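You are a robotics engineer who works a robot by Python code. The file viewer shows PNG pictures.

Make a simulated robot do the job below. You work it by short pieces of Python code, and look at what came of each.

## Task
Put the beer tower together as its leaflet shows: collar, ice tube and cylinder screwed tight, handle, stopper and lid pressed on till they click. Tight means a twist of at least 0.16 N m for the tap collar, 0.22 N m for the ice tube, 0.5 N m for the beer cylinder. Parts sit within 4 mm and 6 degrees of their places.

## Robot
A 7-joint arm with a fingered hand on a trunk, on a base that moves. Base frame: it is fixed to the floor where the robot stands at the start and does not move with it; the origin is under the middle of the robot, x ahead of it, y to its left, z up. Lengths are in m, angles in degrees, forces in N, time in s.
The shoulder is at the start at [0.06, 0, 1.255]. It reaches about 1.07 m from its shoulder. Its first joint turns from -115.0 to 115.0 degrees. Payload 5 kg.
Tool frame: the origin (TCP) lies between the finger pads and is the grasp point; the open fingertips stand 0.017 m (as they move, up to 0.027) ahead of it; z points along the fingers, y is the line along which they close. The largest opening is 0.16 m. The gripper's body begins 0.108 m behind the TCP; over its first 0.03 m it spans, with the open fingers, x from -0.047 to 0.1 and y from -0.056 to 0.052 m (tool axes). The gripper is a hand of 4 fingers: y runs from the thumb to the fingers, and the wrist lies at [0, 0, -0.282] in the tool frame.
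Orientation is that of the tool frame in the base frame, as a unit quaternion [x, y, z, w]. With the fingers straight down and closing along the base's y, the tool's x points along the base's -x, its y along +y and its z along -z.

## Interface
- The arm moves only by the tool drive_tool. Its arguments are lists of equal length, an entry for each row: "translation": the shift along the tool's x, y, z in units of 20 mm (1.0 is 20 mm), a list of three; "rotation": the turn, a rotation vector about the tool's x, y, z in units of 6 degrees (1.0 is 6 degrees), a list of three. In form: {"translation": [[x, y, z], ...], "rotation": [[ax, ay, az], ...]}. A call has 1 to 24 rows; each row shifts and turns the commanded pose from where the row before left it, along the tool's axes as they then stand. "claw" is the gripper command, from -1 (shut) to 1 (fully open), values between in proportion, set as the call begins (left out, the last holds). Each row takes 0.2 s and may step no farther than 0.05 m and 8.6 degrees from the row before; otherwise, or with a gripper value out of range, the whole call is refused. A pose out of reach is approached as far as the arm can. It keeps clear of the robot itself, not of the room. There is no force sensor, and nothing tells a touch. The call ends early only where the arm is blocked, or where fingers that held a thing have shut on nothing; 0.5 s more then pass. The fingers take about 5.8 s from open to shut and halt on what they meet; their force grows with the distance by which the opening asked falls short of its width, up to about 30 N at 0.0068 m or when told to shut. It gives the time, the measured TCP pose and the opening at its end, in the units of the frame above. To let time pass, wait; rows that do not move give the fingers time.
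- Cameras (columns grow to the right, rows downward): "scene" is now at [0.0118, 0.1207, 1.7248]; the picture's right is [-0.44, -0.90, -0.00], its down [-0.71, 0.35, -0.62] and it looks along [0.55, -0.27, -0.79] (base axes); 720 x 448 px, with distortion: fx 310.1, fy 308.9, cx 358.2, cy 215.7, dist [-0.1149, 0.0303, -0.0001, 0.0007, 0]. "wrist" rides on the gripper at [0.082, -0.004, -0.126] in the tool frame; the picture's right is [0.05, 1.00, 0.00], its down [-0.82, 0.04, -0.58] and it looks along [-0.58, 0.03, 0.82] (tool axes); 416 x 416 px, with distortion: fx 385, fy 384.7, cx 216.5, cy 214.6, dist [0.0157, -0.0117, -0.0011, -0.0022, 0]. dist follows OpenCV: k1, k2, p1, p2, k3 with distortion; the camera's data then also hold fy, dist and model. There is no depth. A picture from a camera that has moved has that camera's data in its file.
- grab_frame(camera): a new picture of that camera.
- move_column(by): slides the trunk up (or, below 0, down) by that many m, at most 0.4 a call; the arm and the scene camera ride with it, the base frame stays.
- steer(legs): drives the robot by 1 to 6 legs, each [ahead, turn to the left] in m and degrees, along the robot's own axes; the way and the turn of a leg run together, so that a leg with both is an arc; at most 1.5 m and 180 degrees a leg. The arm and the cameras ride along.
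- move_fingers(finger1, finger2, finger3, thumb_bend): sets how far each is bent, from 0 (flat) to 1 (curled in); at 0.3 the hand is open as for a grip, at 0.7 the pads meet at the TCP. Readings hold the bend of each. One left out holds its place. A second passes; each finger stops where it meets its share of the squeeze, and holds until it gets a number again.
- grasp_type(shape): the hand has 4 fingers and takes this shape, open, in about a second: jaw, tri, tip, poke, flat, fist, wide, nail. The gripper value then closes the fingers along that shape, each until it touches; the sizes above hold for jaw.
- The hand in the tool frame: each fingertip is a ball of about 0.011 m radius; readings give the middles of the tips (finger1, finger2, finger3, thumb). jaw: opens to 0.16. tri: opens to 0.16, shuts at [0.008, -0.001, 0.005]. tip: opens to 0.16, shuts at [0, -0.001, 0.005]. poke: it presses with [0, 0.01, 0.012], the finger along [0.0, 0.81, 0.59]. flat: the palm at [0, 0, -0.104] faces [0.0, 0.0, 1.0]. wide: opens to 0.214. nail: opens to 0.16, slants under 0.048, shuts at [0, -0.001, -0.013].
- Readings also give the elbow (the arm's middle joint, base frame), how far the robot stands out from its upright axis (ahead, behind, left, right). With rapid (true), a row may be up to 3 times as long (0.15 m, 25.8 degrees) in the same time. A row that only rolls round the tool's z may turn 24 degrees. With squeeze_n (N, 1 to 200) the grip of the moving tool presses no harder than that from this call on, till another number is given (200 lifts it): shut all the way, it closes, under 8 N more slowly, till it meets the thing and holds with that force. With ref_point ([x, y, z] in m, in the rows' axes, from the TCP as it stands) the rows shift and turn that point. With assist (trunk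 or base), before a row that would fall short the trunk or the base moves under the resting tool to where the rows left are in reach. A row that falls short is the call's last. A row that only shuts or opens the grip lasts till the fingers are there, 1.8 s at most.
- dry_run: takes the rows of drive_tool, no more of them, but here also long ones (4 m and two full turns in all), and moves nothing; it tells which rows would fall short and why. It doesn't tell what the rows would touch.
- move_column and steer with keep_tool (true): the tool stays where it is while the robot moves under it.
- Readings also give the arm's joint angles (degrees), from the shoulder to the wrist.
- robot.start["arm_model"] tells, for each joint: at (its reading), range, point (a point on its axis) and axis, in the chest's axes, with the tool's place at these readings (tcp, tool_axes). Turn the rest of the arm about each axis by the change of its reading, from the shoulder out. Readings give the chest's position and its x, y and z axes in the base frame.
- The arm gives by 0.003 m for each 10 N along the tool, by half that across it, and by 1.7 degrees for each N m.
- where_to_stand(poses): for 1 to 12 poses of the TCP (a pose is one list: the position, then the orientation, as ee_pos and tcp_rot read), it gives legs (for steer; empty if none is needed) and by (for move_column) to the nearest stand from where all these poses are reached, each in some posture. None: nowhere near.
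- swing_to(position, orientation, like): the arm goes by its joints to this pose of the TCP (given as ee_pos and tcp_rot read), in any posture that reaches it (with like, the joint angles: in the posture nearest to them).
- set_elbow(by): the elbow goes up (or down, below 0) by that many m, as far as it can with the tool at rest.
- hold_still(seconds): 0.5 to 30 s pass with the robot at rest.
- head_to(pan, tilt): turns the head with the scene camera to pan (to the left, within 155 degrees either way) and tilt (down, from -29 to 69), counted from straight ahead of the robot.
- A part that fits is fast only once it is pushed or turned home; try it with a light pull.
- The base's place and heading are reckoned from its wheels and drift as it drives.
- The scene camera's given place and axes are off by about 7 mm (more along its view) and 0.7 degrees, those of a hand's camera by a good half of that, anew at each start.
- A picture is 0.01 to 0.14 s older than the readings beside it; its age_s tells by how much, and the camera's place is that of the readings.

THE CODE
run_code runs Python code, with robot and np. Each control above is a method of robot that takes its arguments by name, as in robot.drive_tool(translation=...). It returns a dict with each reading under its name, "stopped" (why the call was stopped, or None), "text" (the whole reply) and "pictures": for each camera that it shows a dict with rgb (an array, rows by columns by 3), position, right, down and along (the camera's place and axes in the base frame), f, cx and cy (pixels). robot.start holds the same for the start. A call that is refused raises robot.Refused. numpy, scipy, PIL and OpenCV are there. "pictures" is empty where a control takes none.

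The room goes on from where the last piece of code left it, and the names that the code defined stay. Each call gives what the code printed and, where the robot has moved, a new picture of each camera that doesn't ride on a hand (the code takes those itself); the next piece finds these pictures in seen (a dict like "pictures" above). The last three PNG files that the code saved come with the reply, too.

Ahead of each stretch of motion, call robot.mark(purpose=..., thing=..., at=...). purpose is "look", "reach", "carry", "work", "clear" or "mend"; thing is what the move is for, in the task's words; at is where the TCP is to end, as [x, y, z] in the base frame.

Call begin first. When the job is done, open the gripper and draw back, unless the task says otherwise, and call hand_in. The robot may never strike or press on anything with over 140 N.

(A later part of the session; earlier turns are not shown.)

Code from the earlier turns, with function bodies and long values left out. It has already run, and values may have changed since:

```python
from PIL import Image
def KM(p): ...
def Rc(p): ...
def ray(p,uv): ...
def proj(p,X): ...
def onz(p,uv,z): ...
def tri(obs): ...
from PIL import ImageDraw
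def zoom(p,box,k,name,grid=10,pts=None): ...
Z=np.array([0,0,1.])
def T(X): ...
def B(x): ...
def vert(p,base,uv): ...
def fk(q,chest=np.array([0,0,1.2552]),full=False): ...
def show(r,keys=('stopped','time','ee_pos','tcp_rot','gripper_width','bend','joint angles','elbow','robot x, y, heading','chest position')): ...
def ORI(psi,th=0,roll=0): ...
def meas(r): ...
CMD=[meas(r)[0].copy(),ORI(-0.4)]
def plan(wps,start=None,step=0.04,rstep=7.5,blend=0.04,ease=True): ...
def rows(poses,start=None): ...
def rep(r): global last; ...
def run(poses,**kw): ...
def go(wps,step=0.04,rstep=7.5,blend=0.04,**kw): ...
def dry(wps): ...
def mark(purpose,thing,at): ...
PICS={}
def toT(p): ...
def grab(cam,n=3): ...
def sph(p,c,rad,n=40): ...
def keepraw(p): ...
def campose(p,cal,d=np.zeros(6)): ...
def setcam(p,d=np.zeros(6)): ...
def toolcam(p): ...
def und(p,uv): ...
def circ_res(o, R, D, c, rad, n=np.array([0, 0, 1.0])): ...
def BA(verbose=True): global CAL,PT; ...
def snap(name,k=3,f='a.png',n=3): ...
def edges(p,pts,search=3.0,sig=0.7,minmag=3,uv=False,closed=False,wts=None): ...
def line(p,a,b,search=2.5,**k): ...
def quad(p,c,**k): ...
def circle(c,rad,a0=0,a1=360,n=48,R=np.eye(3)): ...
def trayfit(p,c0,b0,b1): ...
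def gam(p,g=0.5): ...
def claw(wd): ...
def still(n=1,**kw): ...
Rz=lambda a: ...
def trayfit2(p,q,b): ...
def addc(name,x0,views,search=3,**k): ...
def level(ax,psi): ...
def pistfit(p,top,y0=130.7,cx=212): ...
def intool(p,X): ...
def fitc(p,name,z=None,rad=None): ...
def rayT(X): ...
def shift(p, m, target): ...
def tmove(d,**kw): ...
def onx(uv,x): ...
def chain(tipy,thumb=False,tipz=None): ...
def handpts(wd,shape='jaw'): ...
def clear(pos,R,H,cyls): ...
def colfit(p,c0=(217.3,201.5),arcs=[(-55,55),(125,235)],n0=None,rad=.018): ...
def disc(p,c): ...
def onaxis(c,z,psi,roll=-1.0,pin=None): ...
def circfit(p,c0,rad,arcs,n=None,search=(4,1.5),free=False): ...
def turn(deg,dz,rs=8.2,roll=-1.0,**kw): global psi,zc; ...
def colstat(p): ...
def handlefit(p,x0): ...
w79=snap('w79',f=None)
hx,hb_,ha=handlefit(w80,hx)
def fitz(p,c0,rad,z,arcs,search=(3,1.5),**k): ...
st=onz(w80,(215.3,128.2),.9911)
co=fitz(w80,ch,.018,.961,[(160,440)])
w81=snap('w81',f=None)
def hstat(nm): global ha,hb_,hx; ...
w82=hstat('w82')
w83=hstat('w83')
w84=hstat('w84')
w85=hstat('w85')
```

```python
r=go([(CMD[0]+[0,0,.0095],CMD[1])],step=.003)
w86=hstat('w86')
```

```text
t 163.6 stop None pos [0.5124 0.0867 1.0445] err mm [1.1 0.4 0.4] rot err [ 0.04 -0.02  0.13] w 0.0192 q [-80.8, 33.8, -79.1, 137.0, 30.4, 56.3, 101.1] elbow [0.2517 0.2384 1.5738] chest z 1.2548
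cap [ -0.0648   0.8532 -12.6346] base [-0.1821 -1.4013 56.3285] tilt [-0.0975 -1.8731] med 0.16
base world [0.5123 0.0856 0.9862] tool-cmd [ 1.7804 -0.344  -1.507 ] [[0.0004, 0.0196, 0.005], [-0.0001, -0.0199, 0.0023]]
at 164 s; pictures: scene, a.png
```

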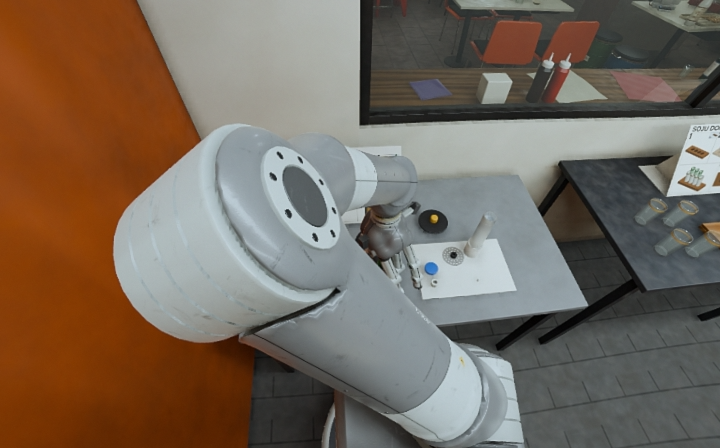

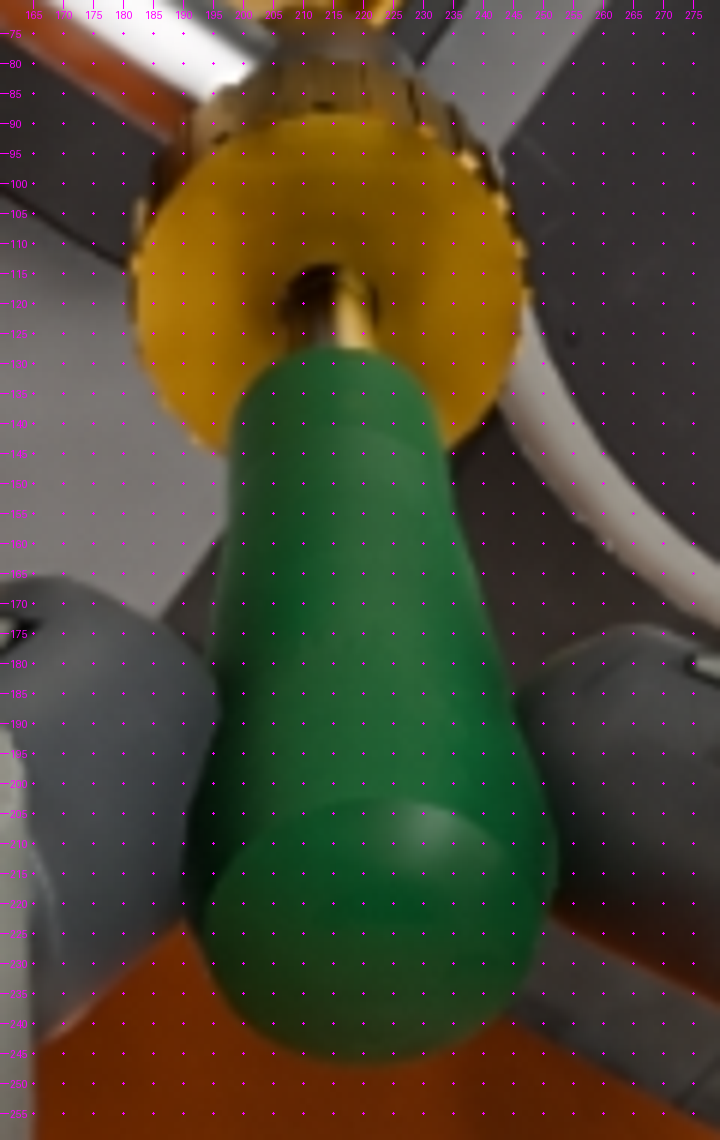

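```python
r=go([(CMD[0]+[.0003,0,.004],CMD[1])],step=.002)
w87=hstat('w87')
for p in(w81,w82,w83,w84,w85,w86,w87):
    tc=toolcam(p); pp,R=p['tool']; c=circfit(tc,R.T@(np.array([.5134,.0853,.961])-pp),.018,[(130,230),(60,75),(285,300)],R.T@Z,search=(3,2,1.5))
```

```text
t 164.6 stop None pos [0.514  0.0872 1.0482] err mm [2.4 0.9 0.1] rot err [ 0.04 -0.02  0.22] w 0.0192 q [-81.5, 33.6, -80.0, 136.8, 29.7, 56.8, 101.4] elbow [0.2475 0.2399 1.5725] chest z 1.2547
cap [ -0.0701   0.8652 -12.6331] base [-0.1965 -1.3933 56.3298] tilt [-0.1049 -1.8765] med 0.14
base world [0.5129 0.0867 0.992 ] tool-cmd [2.1752 0.681  0.2367] [[0.0004, 0.0196, 0.005], [-0.0001, -0.0199, 0.0023]]
circ [ 0.0005 -0.003   0.0904] n 26 med 0.09
circ [ 0.0004 -0.0024  0.0799] n 26 med 0.12
circ [ 0.0005 -0.0011  0.0711] n 26 med 0.2
circ [ 0.0005 -0.0009  0.07  ] n 25 med 0.13
circ [ 0.0028 -0.002   0.0697] n 26 med 0.2
circ [ 0.0015 -0.0019  0.0824] n 26 med 0.18
circ [ 0.0013 -0.0018  0.0862] n 26 med 0.14
at 165 s; pictures: scene, a.png
```

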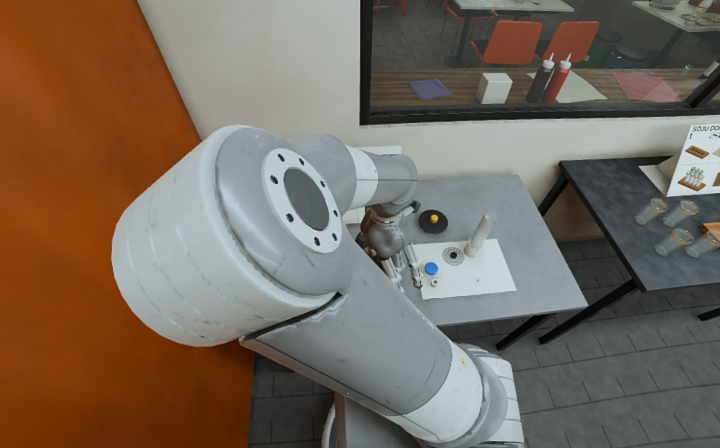

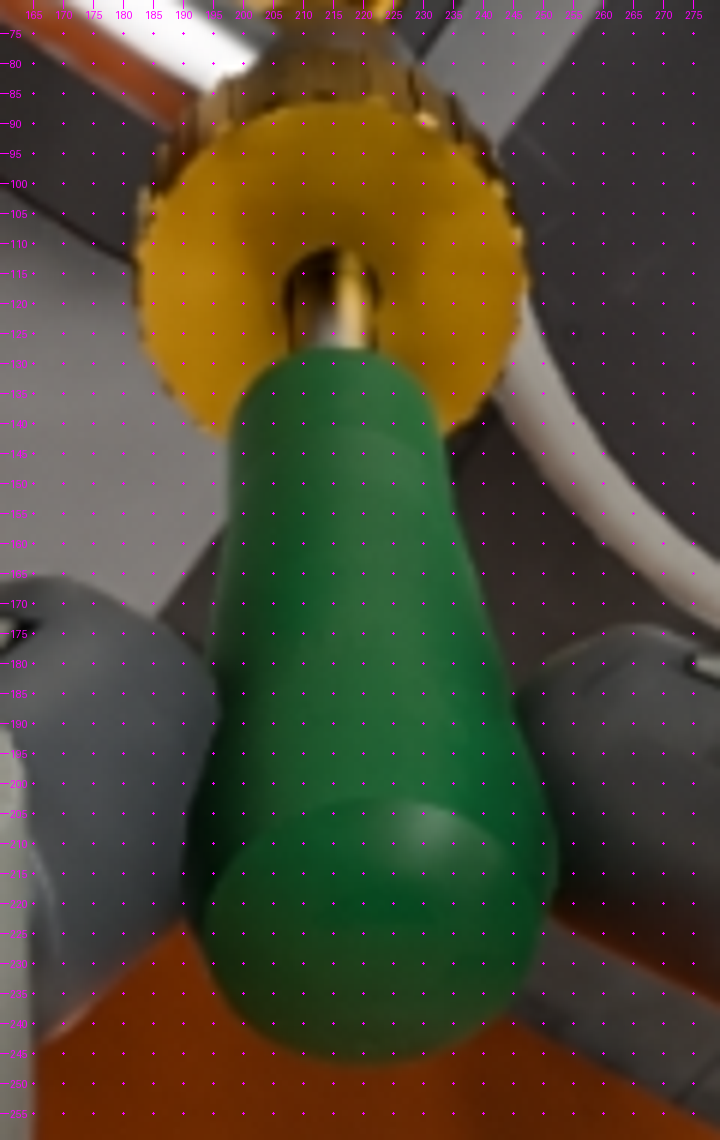

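```python
Rh=level(ha,122)
r=go([(CMD[0]+CMD[1]@hb_+[0,0,.006]-Rh@hb_,Rh)],step=.003)
w88=hstat('w88')
co2=fitz(w88,co,.018,.961,[(180,420)],search=(4,2,1.5)); pp,R=w88['tool']; d=co2+st-co-(pp+R@hb_); print(d*1e3)
```

```text
t 165.6 stop None pos [0.5127 0.0872 1.0543] err mm [1.3 1.2 0.2] rot err [-0.17  0.27  0.22] w 0.0192 q [-82.8, 33.1, -81.6, 136.7, 28.3, 57.7, 101.8] elbow [0.2434 0.2359 1.5768] chest z 1.2547
cap [ -0.0718   0.8606 -12.6256] base [-0.2328 -1.4014 56.3372] tilt [-0.1337 -1.8793] med 0.16
base world [0.5117 0.0855 0.9985] tool-cmd [ 1.193  -0.2579  0.7332] [[0.0004, 0.0196, 0.005], [-0.0001, -0.0199, 0.0023]]
fitz [0.5126 0.0843 0.0182] 40 0.29
[ 0.7653 -0.1974 -7.3565]
at 166 s; pictures: scene, a.png
```

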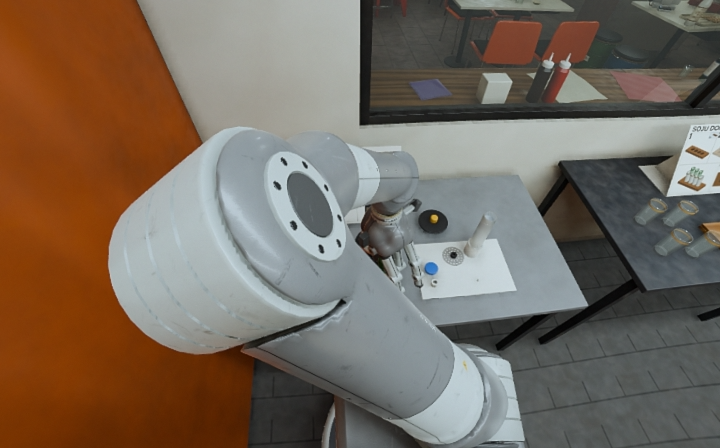

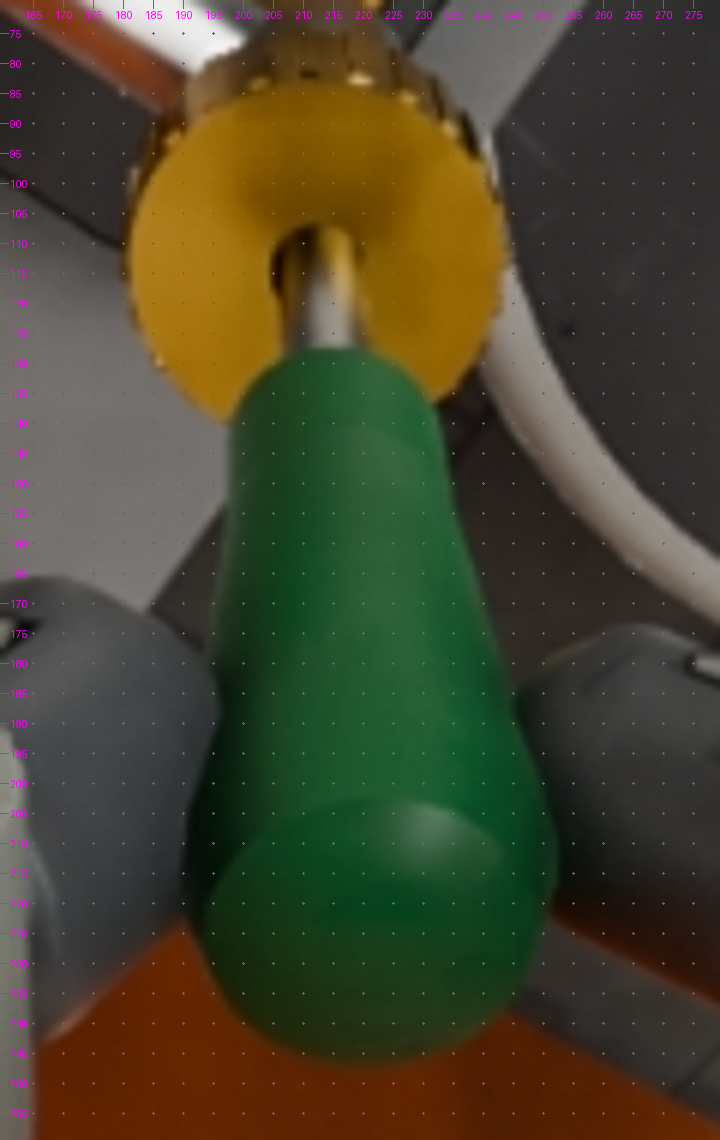

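```python
ims=[]
for n in('w80','w81','w82','w83','w85','w86','w87','w88'):
    p=PICS[n]; u,v=proj(p,[.5134,.0853,.961])[0]; u=int(round(u));v=int(round(v))
    im=Image.fromarray(gam(p,.6)['rgb']).crop((u-16,v-14,u+16,v+24)).resize((320,380),Image.BICUBIC); ImageDraw.Draw(im).text((3,3),n,fill=(0,0,255)); ims.append(np.array(im))
Image.fromarray(np.vstack([np.hstack(ims[:4]),np.hstack(ims[4:])])).save('a.png')
S5=grab('scene'); zoom(S5,(340,210,440,310),9,'b.png')
```

```text
at 166 s; pictures: a.png, b.png
```

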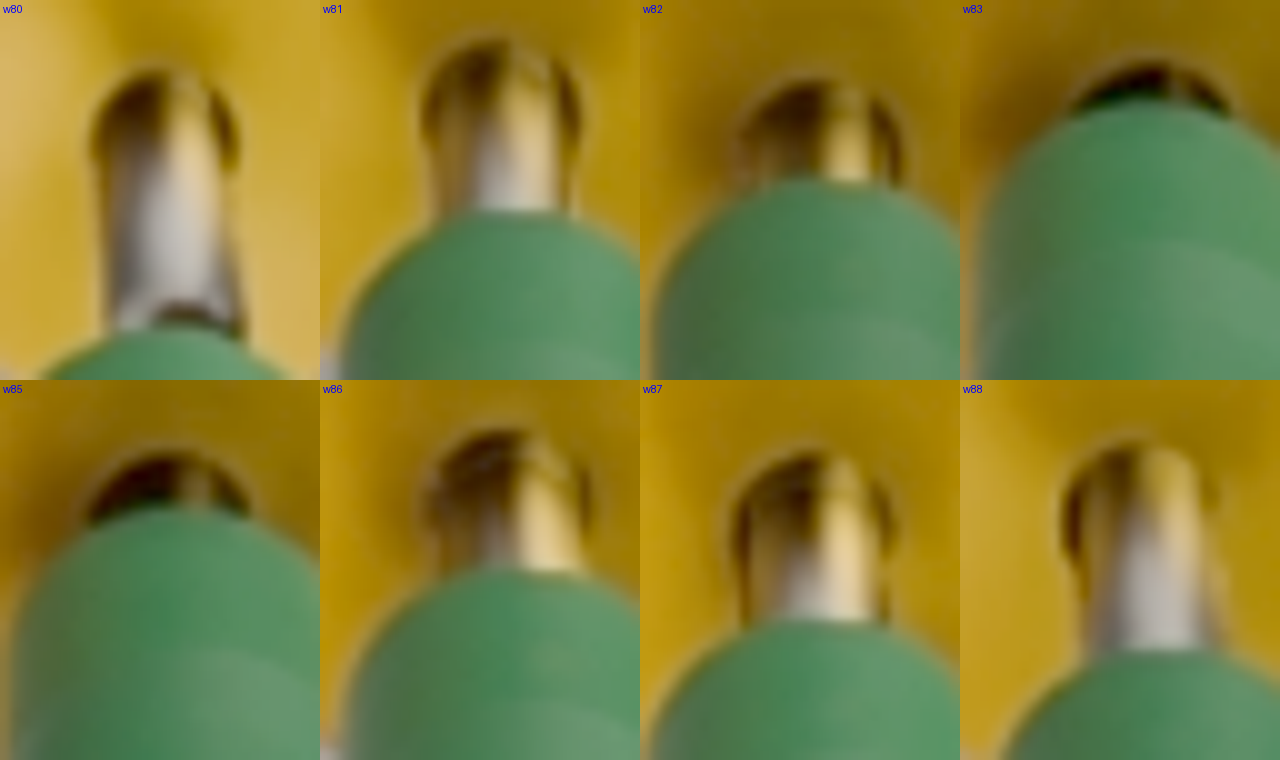

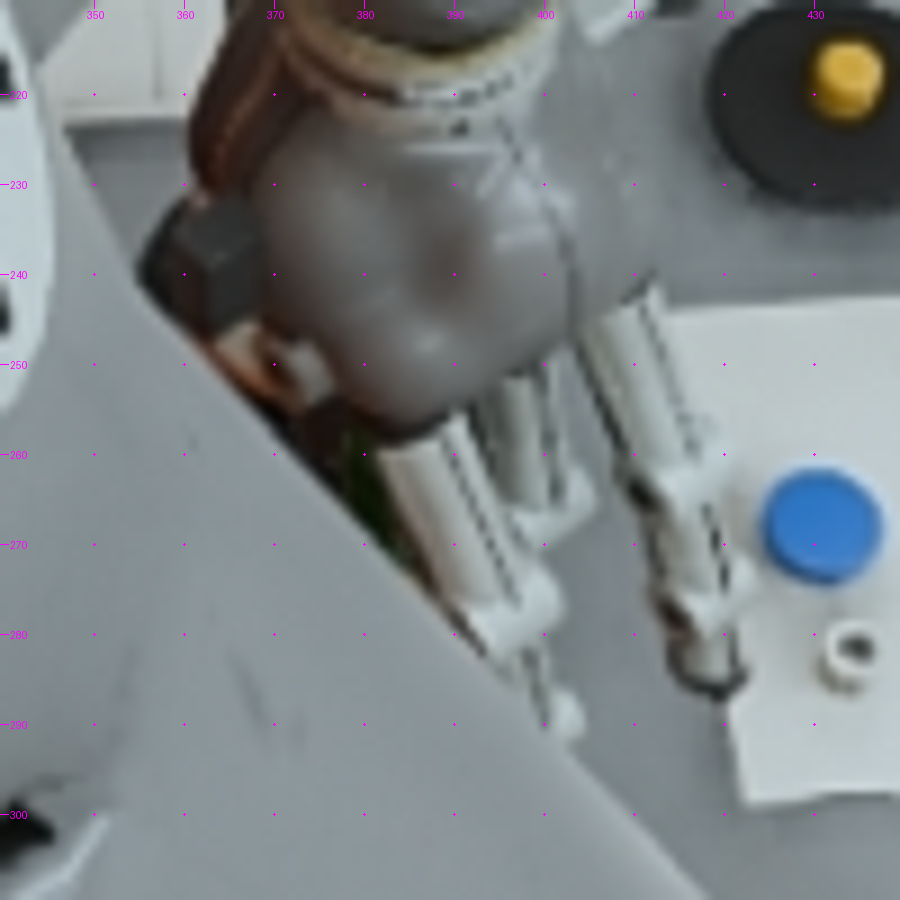

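```python
r=go([(CMD[0]+[0,0,.016],CMD[1])],step=.004)
w89=hstat('w89'); zoom(w89,(180,70,250,150),12,'b.png',grid=5)
```

```text
t 166.8 stop None pos [0.5133 0.0874 1.0706] err mm [2.  1.4 0.5] rot err [-0.17  0.27  0.13] w 0.0192 q [-85.7, 32.3, -85.4, 136.0, 25.1, 60.1, 102.7] elbow [0.2349 0.2335 1.5794] chest z 1.2547
cap [ -0.0538   0.8812 -12.6472] base [-0.1585 -1.3464 56.3167] tilt [-0.087  -1.8507] med 0.13
base world [0.5121 0.0856 1.0143] tool-cmd [ 1.524  -0.1913  0.5389] [[0.0004, 0.0196, 0.005], [-0.0001, -0.0199, 0.0023]]
at 167 s; pictures: scene, a.png, b.png
```

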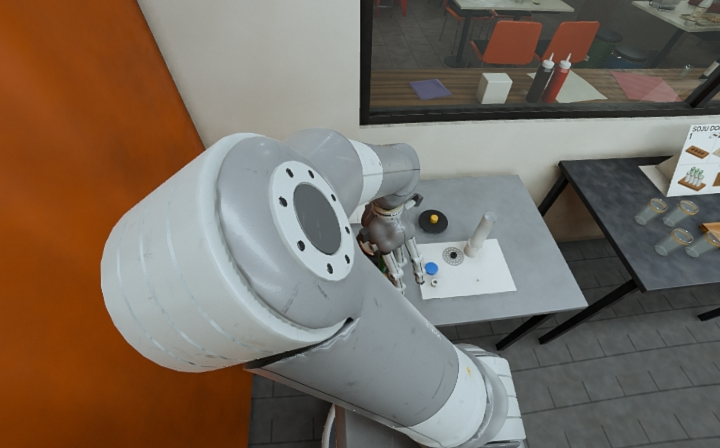

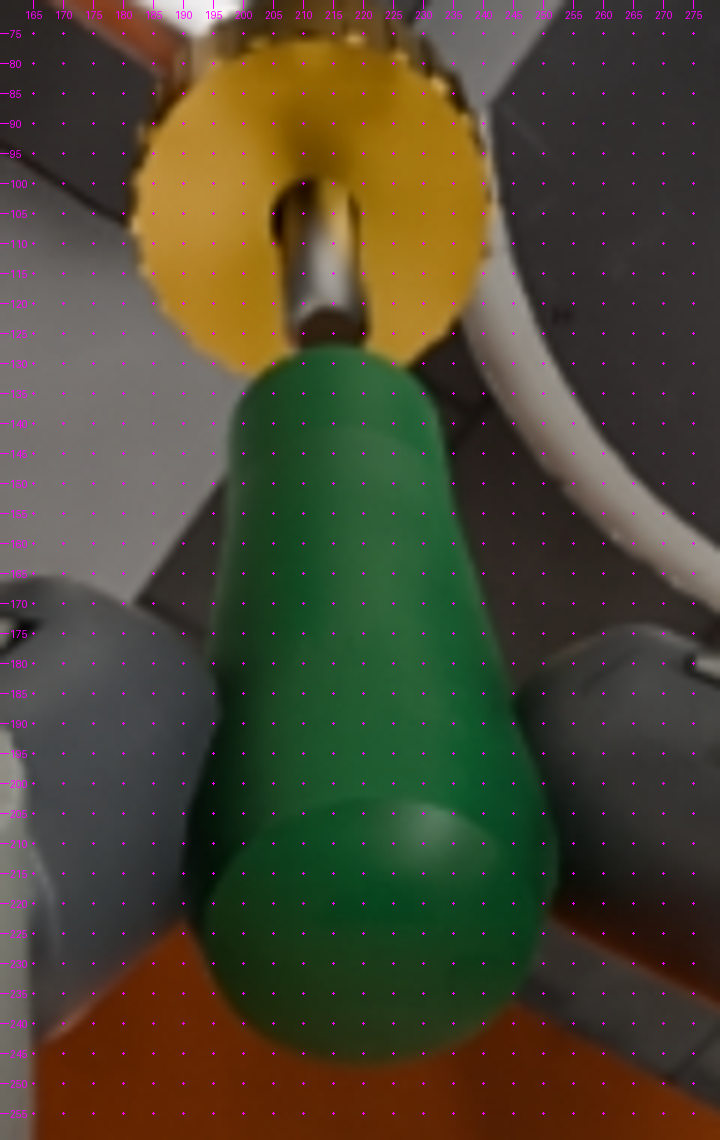

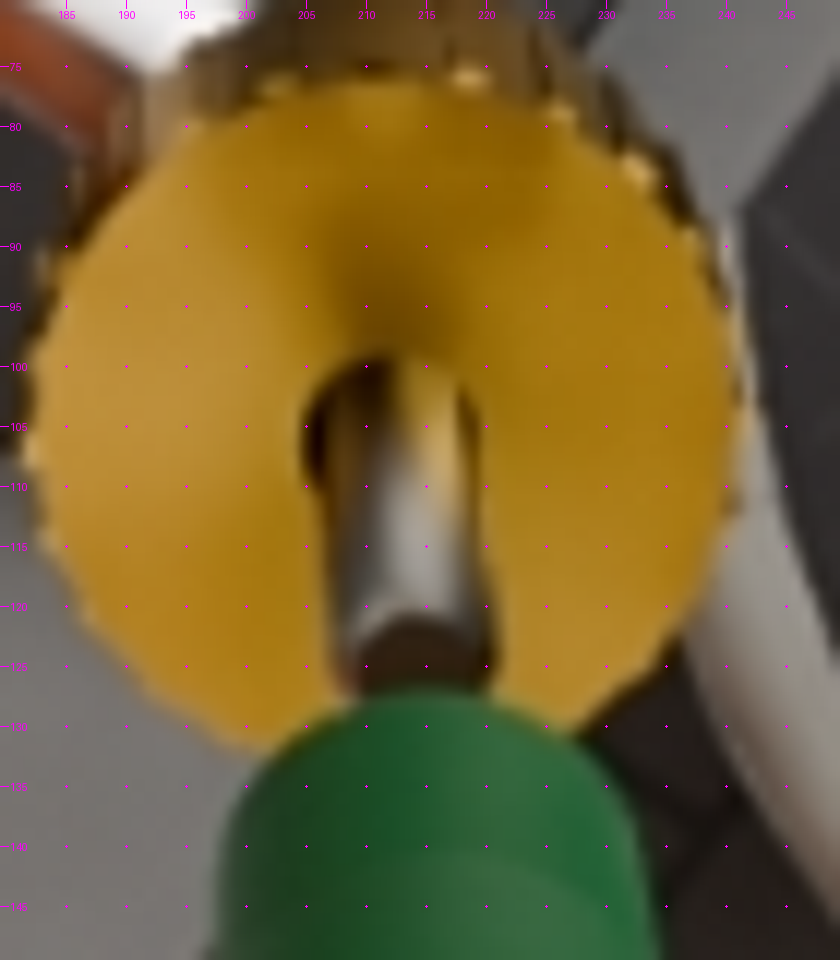

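```python
print('peg',vert(w79,np.array([.5818,-.2839,0]),(212.2,121)))
st=onz(w89,(214.2,125.4),.9911); co=fitz(w89,co,.018,.961,[(160,440)],search=(4,2,1.5)); pp,R=w89['tool']
mark('mend','tap handle',[.5133,.086,1.03])
r=go([(CMD[0]+(st+[0,0,.003]-(pp+R@hb_)),CMD[1])],step=.007)
w90=snap('w90',f=None); co2=fitz(w90,co,.018,.961,[(180,420)],search=(4,2,1.5)); pp,R=w90['tool']; d=co2+st-co-(pp+R@hb_); print(d*1e3)
assert np.abs(d[:2]).max()<.002
p1=CMD[0]+[d[0]*.8,d[1]*.8,0]
r=run([(p1-[0,0,z],CMD[1]) for z in(.001,.003,.006,.009,.012)],squeeze_n=40)
w91=hstat('w91')
```

```text
peg [ 0.5822 -0.2836  0.7451]
fitz [0.5124 0.0851 0.0183] 46 0.28
t 168.0 stop None pos [0.5148 0.0868 1.05  ] err mm [3.4 1.1 0.1] rot err [-0.25  0.42  0.22] w 0.0192 q [-81.9, 32.7, -80.5, 136.8, 28.4, 56.8, 102.2] elbow [0.247  0.233  1.5759] chest z 1.2541
fitz [0.5125 0.0843 0.018 ] 40 0.13
[ 0.4787 -0.8136 -2.1268]
t 169.3 stop None pos [0.514  0.0852 1.0382] err mm [2.3 0.2 0.3] rot err [-0.25  0.42  0.22] w 0.0189 q [-79.5, 33.6, -77.7, 137.1, 30.9, 55.2, 101.1] elbow [0.2559 0.2351 1.5715] chest z 1.2541
cap [ -0.0814   0.8389 -12.6406] base [-0.0688 -1.3679 56.3241] tilt [ 0.0104 -1.8334] med 0.12
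base world [0.5124 0.085  0.9815] tool-cmd [ 1.5107  0.3753 -0.0835] [[-0.001, 0.0185, 0.0053], [-0.0001, -0.0199, 0.0023]]
at 169 s; pictures: scene, a.png
```

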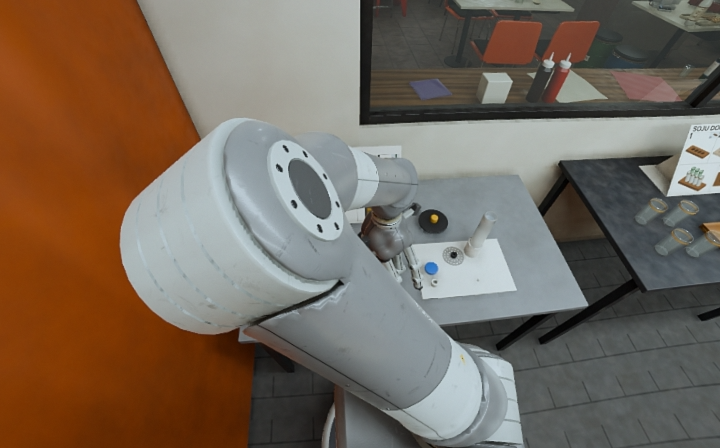

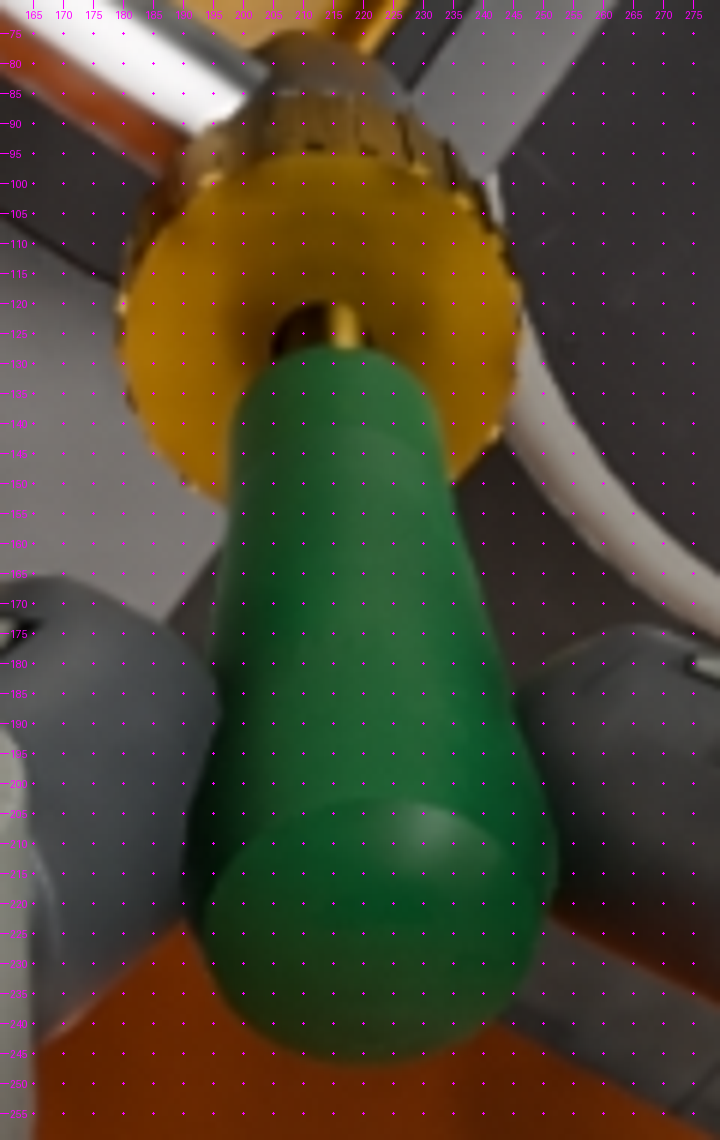

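```python
mark('work','tap handle',[.5133,.086,1.028])
def colT(p):
    tc=toolcam(p); pp,R=p['tool']; return circfit(tc,R.T@(np.array([.5134,.0853,.961])-pp),.018,[(130,230),(60,75),(285,300)],R.T@Z,search=(3,2,1.5))
r=go([(CMD[0]+[.0004,0,-.021],CMD[1])],step=.004)
w92=hstat('w92'); print('gap',colT(w92)-hb_)
```

```text
t 170.9 stop None pos [0.5156 0.0853 1.0307] err mm [ 3.4  0.2 13.8] rot err [-0.02 -0.01  0.06] w 0.0232 q [-77.6, 34.4, -75.5, 137.3, 33.4, 53.6, 100.1] elbow [0.2634 0.2386 1.5703] chest z 1.2546
cap [  0.1622   2.6699 -15.6733] base [-0.7565  0.3036 53.28  ] tilt [-0.7634 -1.9662] med 0.1
base world [0.5133 0.0829 0.9761] tool-cmd [ 3.1605 -1.4252 12.473 ] [[-0.0004, 0.0199, 0.0035], [-0.0002, -0.018, 0.0023]]
circ [-0.0018 -0.0007  0.0683] n 26 med 0.15
gap [-0.001 -0.001  0.015]
at 171 s; pictures: scene, a.png
```

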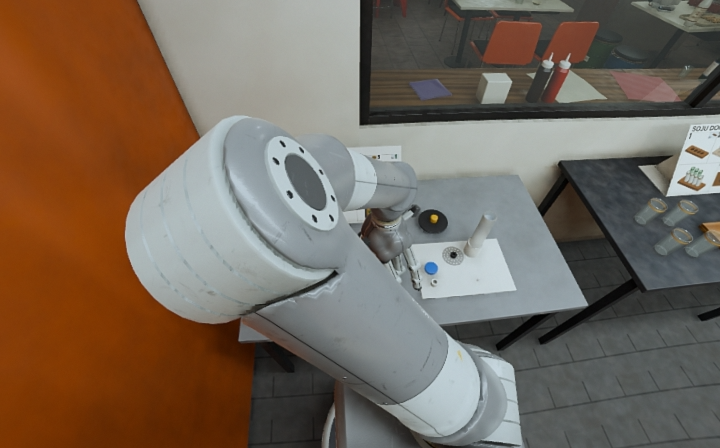

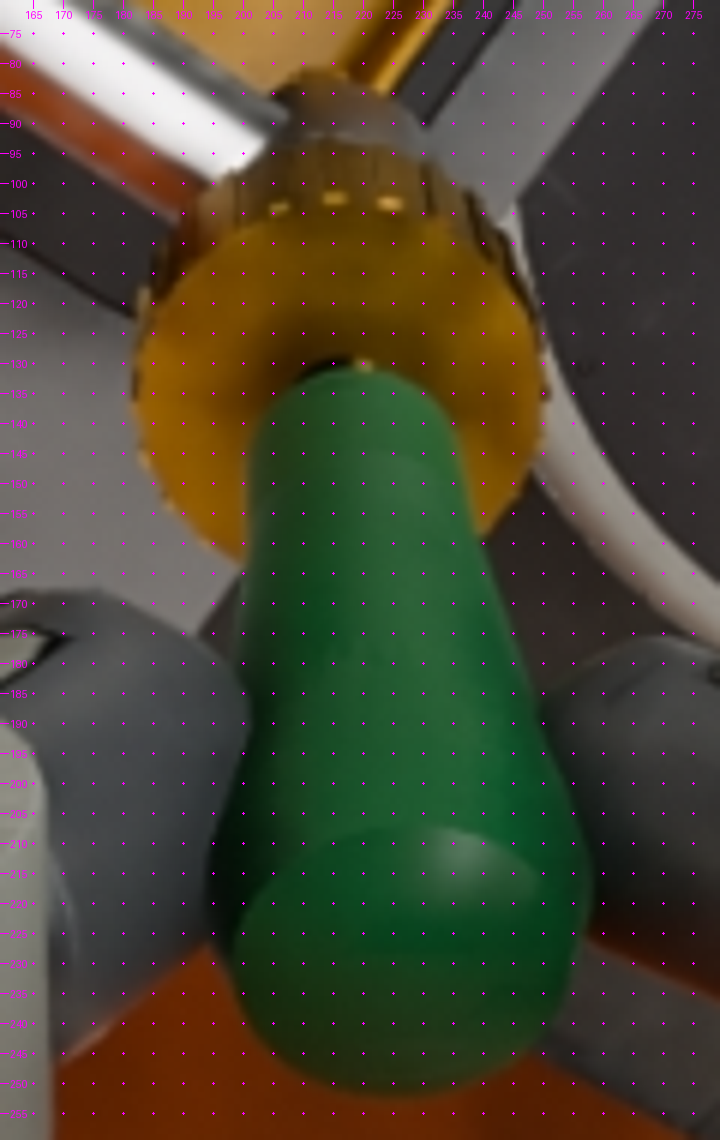

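```python
r=go([(CMD[0]+[-.0004,.0005,.0175],CMD[1])],step=.004)
w93=hstat('w93'); print('gap',colT(w93)-hb_)
```

```text
t 172.6 stop None pos [0.514  0.0855 1.0349] err mm [2.3 0.  0.5] rot err [ 0.01  0.1  -0.11] w 0.0209 q [-79.4, 33.8, -77.3, 137.4, 31.9, 54.5, 100.9] elbow [0.256  0.2424 1.5718] chest z 1.2551
cap [ -0.1193   1.854  -13.3145] base [ 0.1498 -1.2293 55.616 ] tilt [ 0.2237 -2.5629] med 0.13
base world [0.5134 0.0848 0.9802] tool-cmd [ 2.1151 -0.096   1.4219] [[0.0001, 0.0189, 0.0047], [-0.0001, -0.0189, 0.0032]]
circ [ 0.0011 -0.0016  0.073 ] n 26 med 0.44
gap [ 0.0009 -0.0004  0.0174]
at 173 s; pictures: scene, a.png
```

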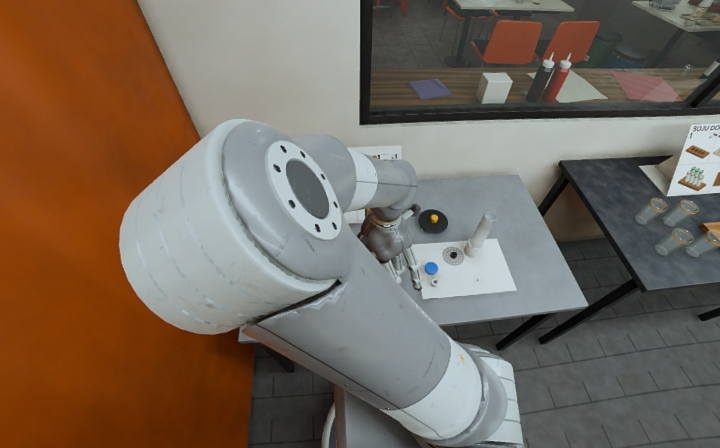

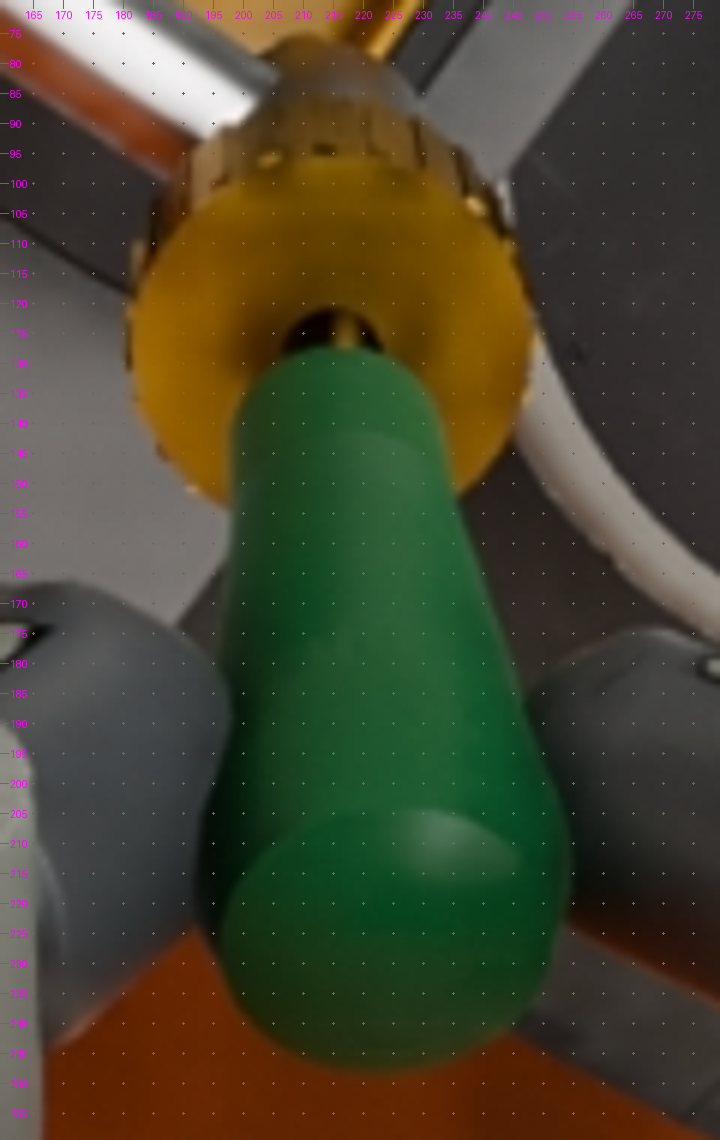

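```python
z0=hx[2]; raised=.0028
for dz in(.0062,.001,.001,.001,.001,.001):
    r=go([(CMD[0]+[0,0,dz],CMD[1])],step=.0031); raised+=dz
    p=snap('tmp%d'%round(raised*1e3),f=None); hx,hb_,ha=handlefit(p,hx); g=colT(p)-hb_
    print('RAISED',round(raised*1e3,1),'gap',g*1e3,'in hand',(hx[2]-z0)*1e3)
    if hx[2]-z0>.00012: break
zoom(p,(180,70,250,150),12,'b.png',grid=5)
```

```text
t 173.2 stop None pos [0.5142 0.0854 1.0385] err mm [ 2.4 -0.1 -2.1] rot err [-0.09  0.13  0.13] w 0.0198 q [-80.2, 33.4, -78.3, 137.3, 30.9, 55.1, 101.2] elbow [0.2536 0.2371 1.5762] chest z 1.255
cap [ -0.0494   1.4273 -12.7858] base [-0.085  -1.5733 56.1489] tilt [-0.0296 -2.4939] med 0.12
circ [ 0.0003 -0.0022  0.0767] n 26 med 0.19
RAISED 9.0 gap [ 0.4177 -0.6658 20.5106] in hand 0.5286640990830472
at 173 s; pictures: scene, b.png
```

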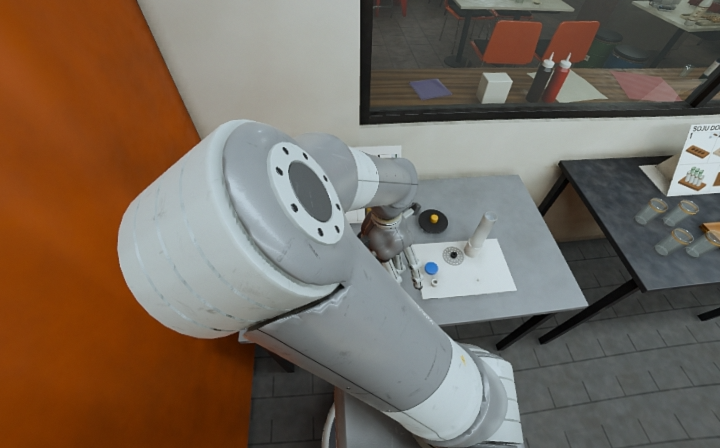

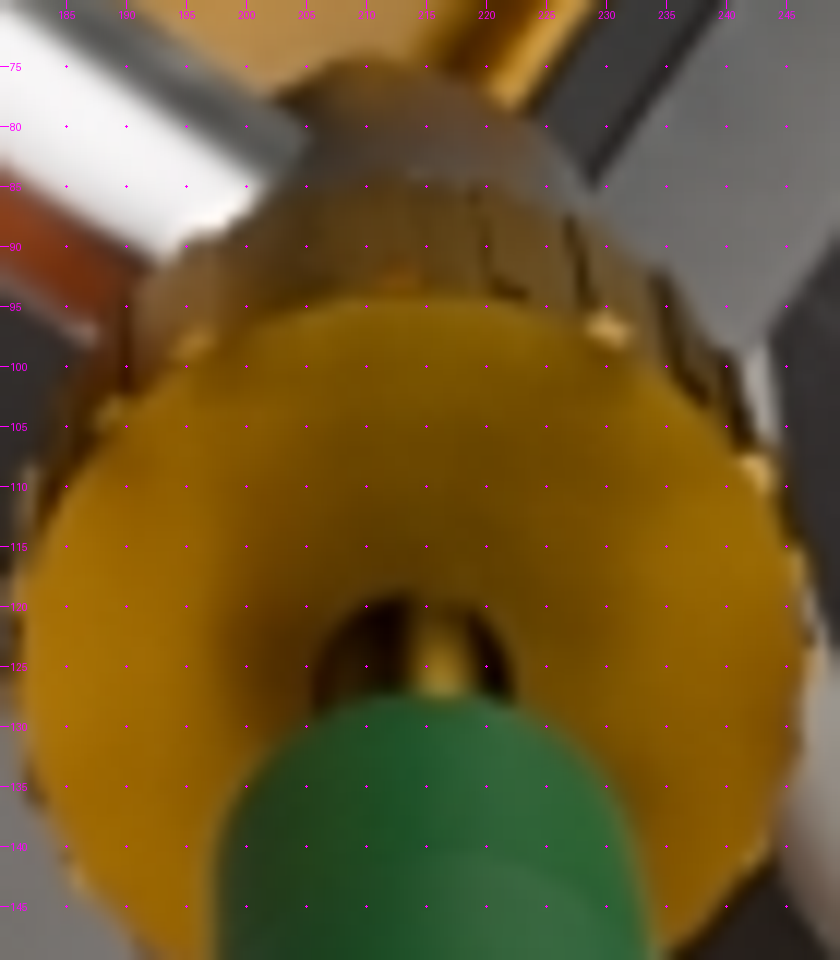

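```python
r=go([(CMD[0]+[0,0,-.017],CMD[1])],step=.004)
w94=hstat('w94'); print('gap',colT(w94)-hb_)
mark('clear','tap handle',CMD[0]+[0,0,.06])
p0=CMD[0].copy()
r=run([(p0+[0,0,z],CMD[1]) for z in(.004,.0065,.007,.007)],claw=claw(.06))
w95=snap('w95',2); print(r['fingertips'],w95['tool'][0]-CMD[0])
```

```text
t 174.6 stop None pos [0.5146 0.0864 1.0317] err mm [2.9 0.8 8.1] rot err [-0.16 -0.09  0.06] w 0.0208 q [-78.2, 34.3, -76.0, 137.3, 33.0, 53.9, 100.3] elbow [0.2593 0.2414 1.5697] chest z 1.2537
cap [  0.0191   2.0198 -14.558 ] base [-0.267  -0.7422 54.3861] tilt [-0.2378 -2.2954] med 0.13
base world [0.5134 0.0851 0.9772] tool-cmd [2.5955 0.0912 8.0055] [[0.0001, 0.0189, 0.0047], [-0.0004, -0.0188, 0.0028]]
circ [-0.0003 -0.0009  0.0694] n 26 med 0.27
gap [-0.     -0.0001  0.015 ]
t 175.8 stop None pos [0.5139 0.0855 1.0303] err mm [ 2.2 -0.  -0.3] rot err [-0.17  0.27  0.13] w 0.0577 q [-78.6, 34.1, -76.3, 137.5, 32.8, 54.0, 100.5] elbow [0.2593 0.2394 1.5674] chest z 1.2545
[[0.0304, 0.1189, -0.0105], [0.0005, 0.0404, 0.0064], [-0.0297, 0.1173, -0.0099], [-0.0002, -0.0407, 0.0035]] [0.0026 0.0005 0.0003]
at 176 s; pictures: scene, a.png
```

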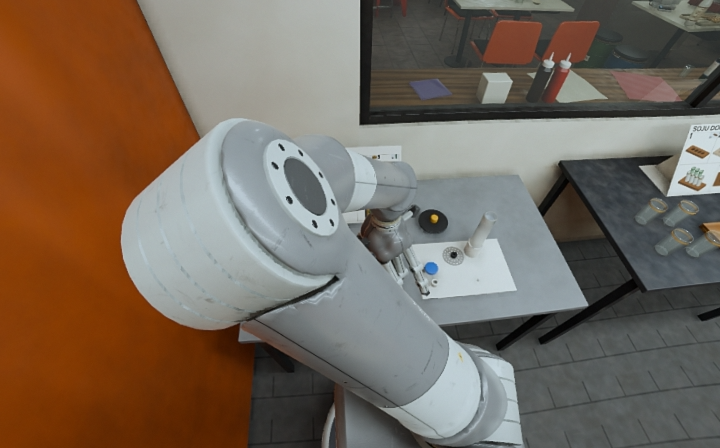

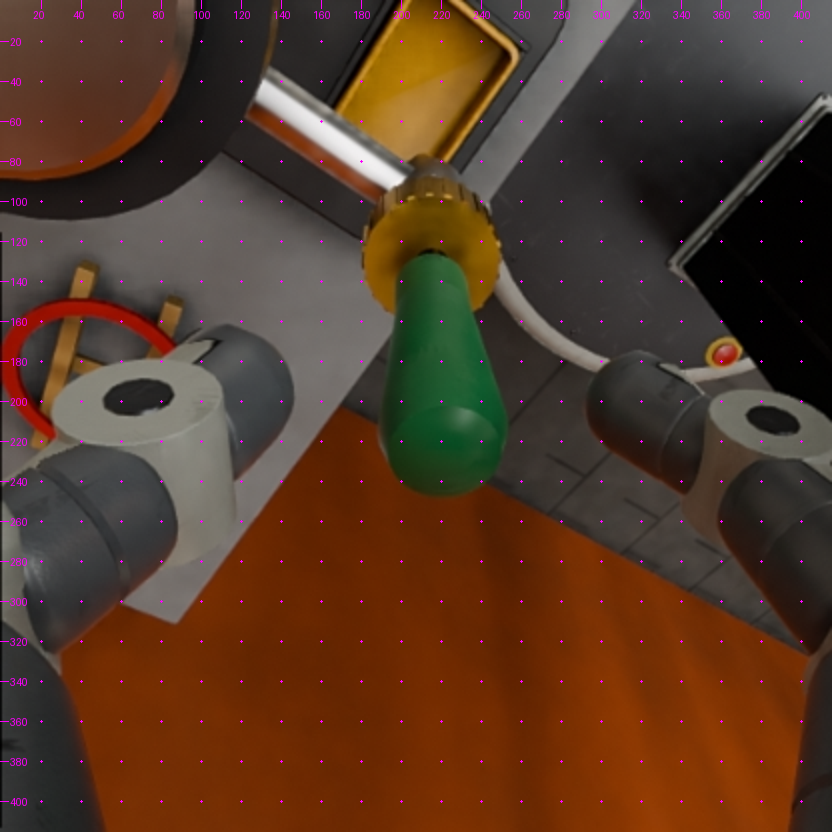

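```python
def sheet(names,f,k=1,cols=3,g=0.7):
    ims=[Image.fromarray(gam(PICS[n],g)['rgb']) for n in names]
    W=ims[0].width*k; S=Image.new('RGB',(W*cols,W*((len(ims)+cols-1)//cols)))
    for i,(im,n) in enumerate(zip(ims,names)):
        im=im.resize((W,W),Image.BICUBIC); ImageDraw.Draw(im).text((4,4),n,fill=(255,0,255)); S.paste(im,((i%cols)*W,(i//cols)*W))
    S.save(f)
sheet(['w2','w3','w4','w5','w6','w8','w9','w10','w11','w25','w26','w32','w40','w45','w47','w95'],'a.png',1,4)
s=grab('scene'); Image.fromarray(s['rgb']).resize((1440,896),Image.BICUBIC).save('b.png')
```

```text
at 176 s; pictures: a.png, b.png
```

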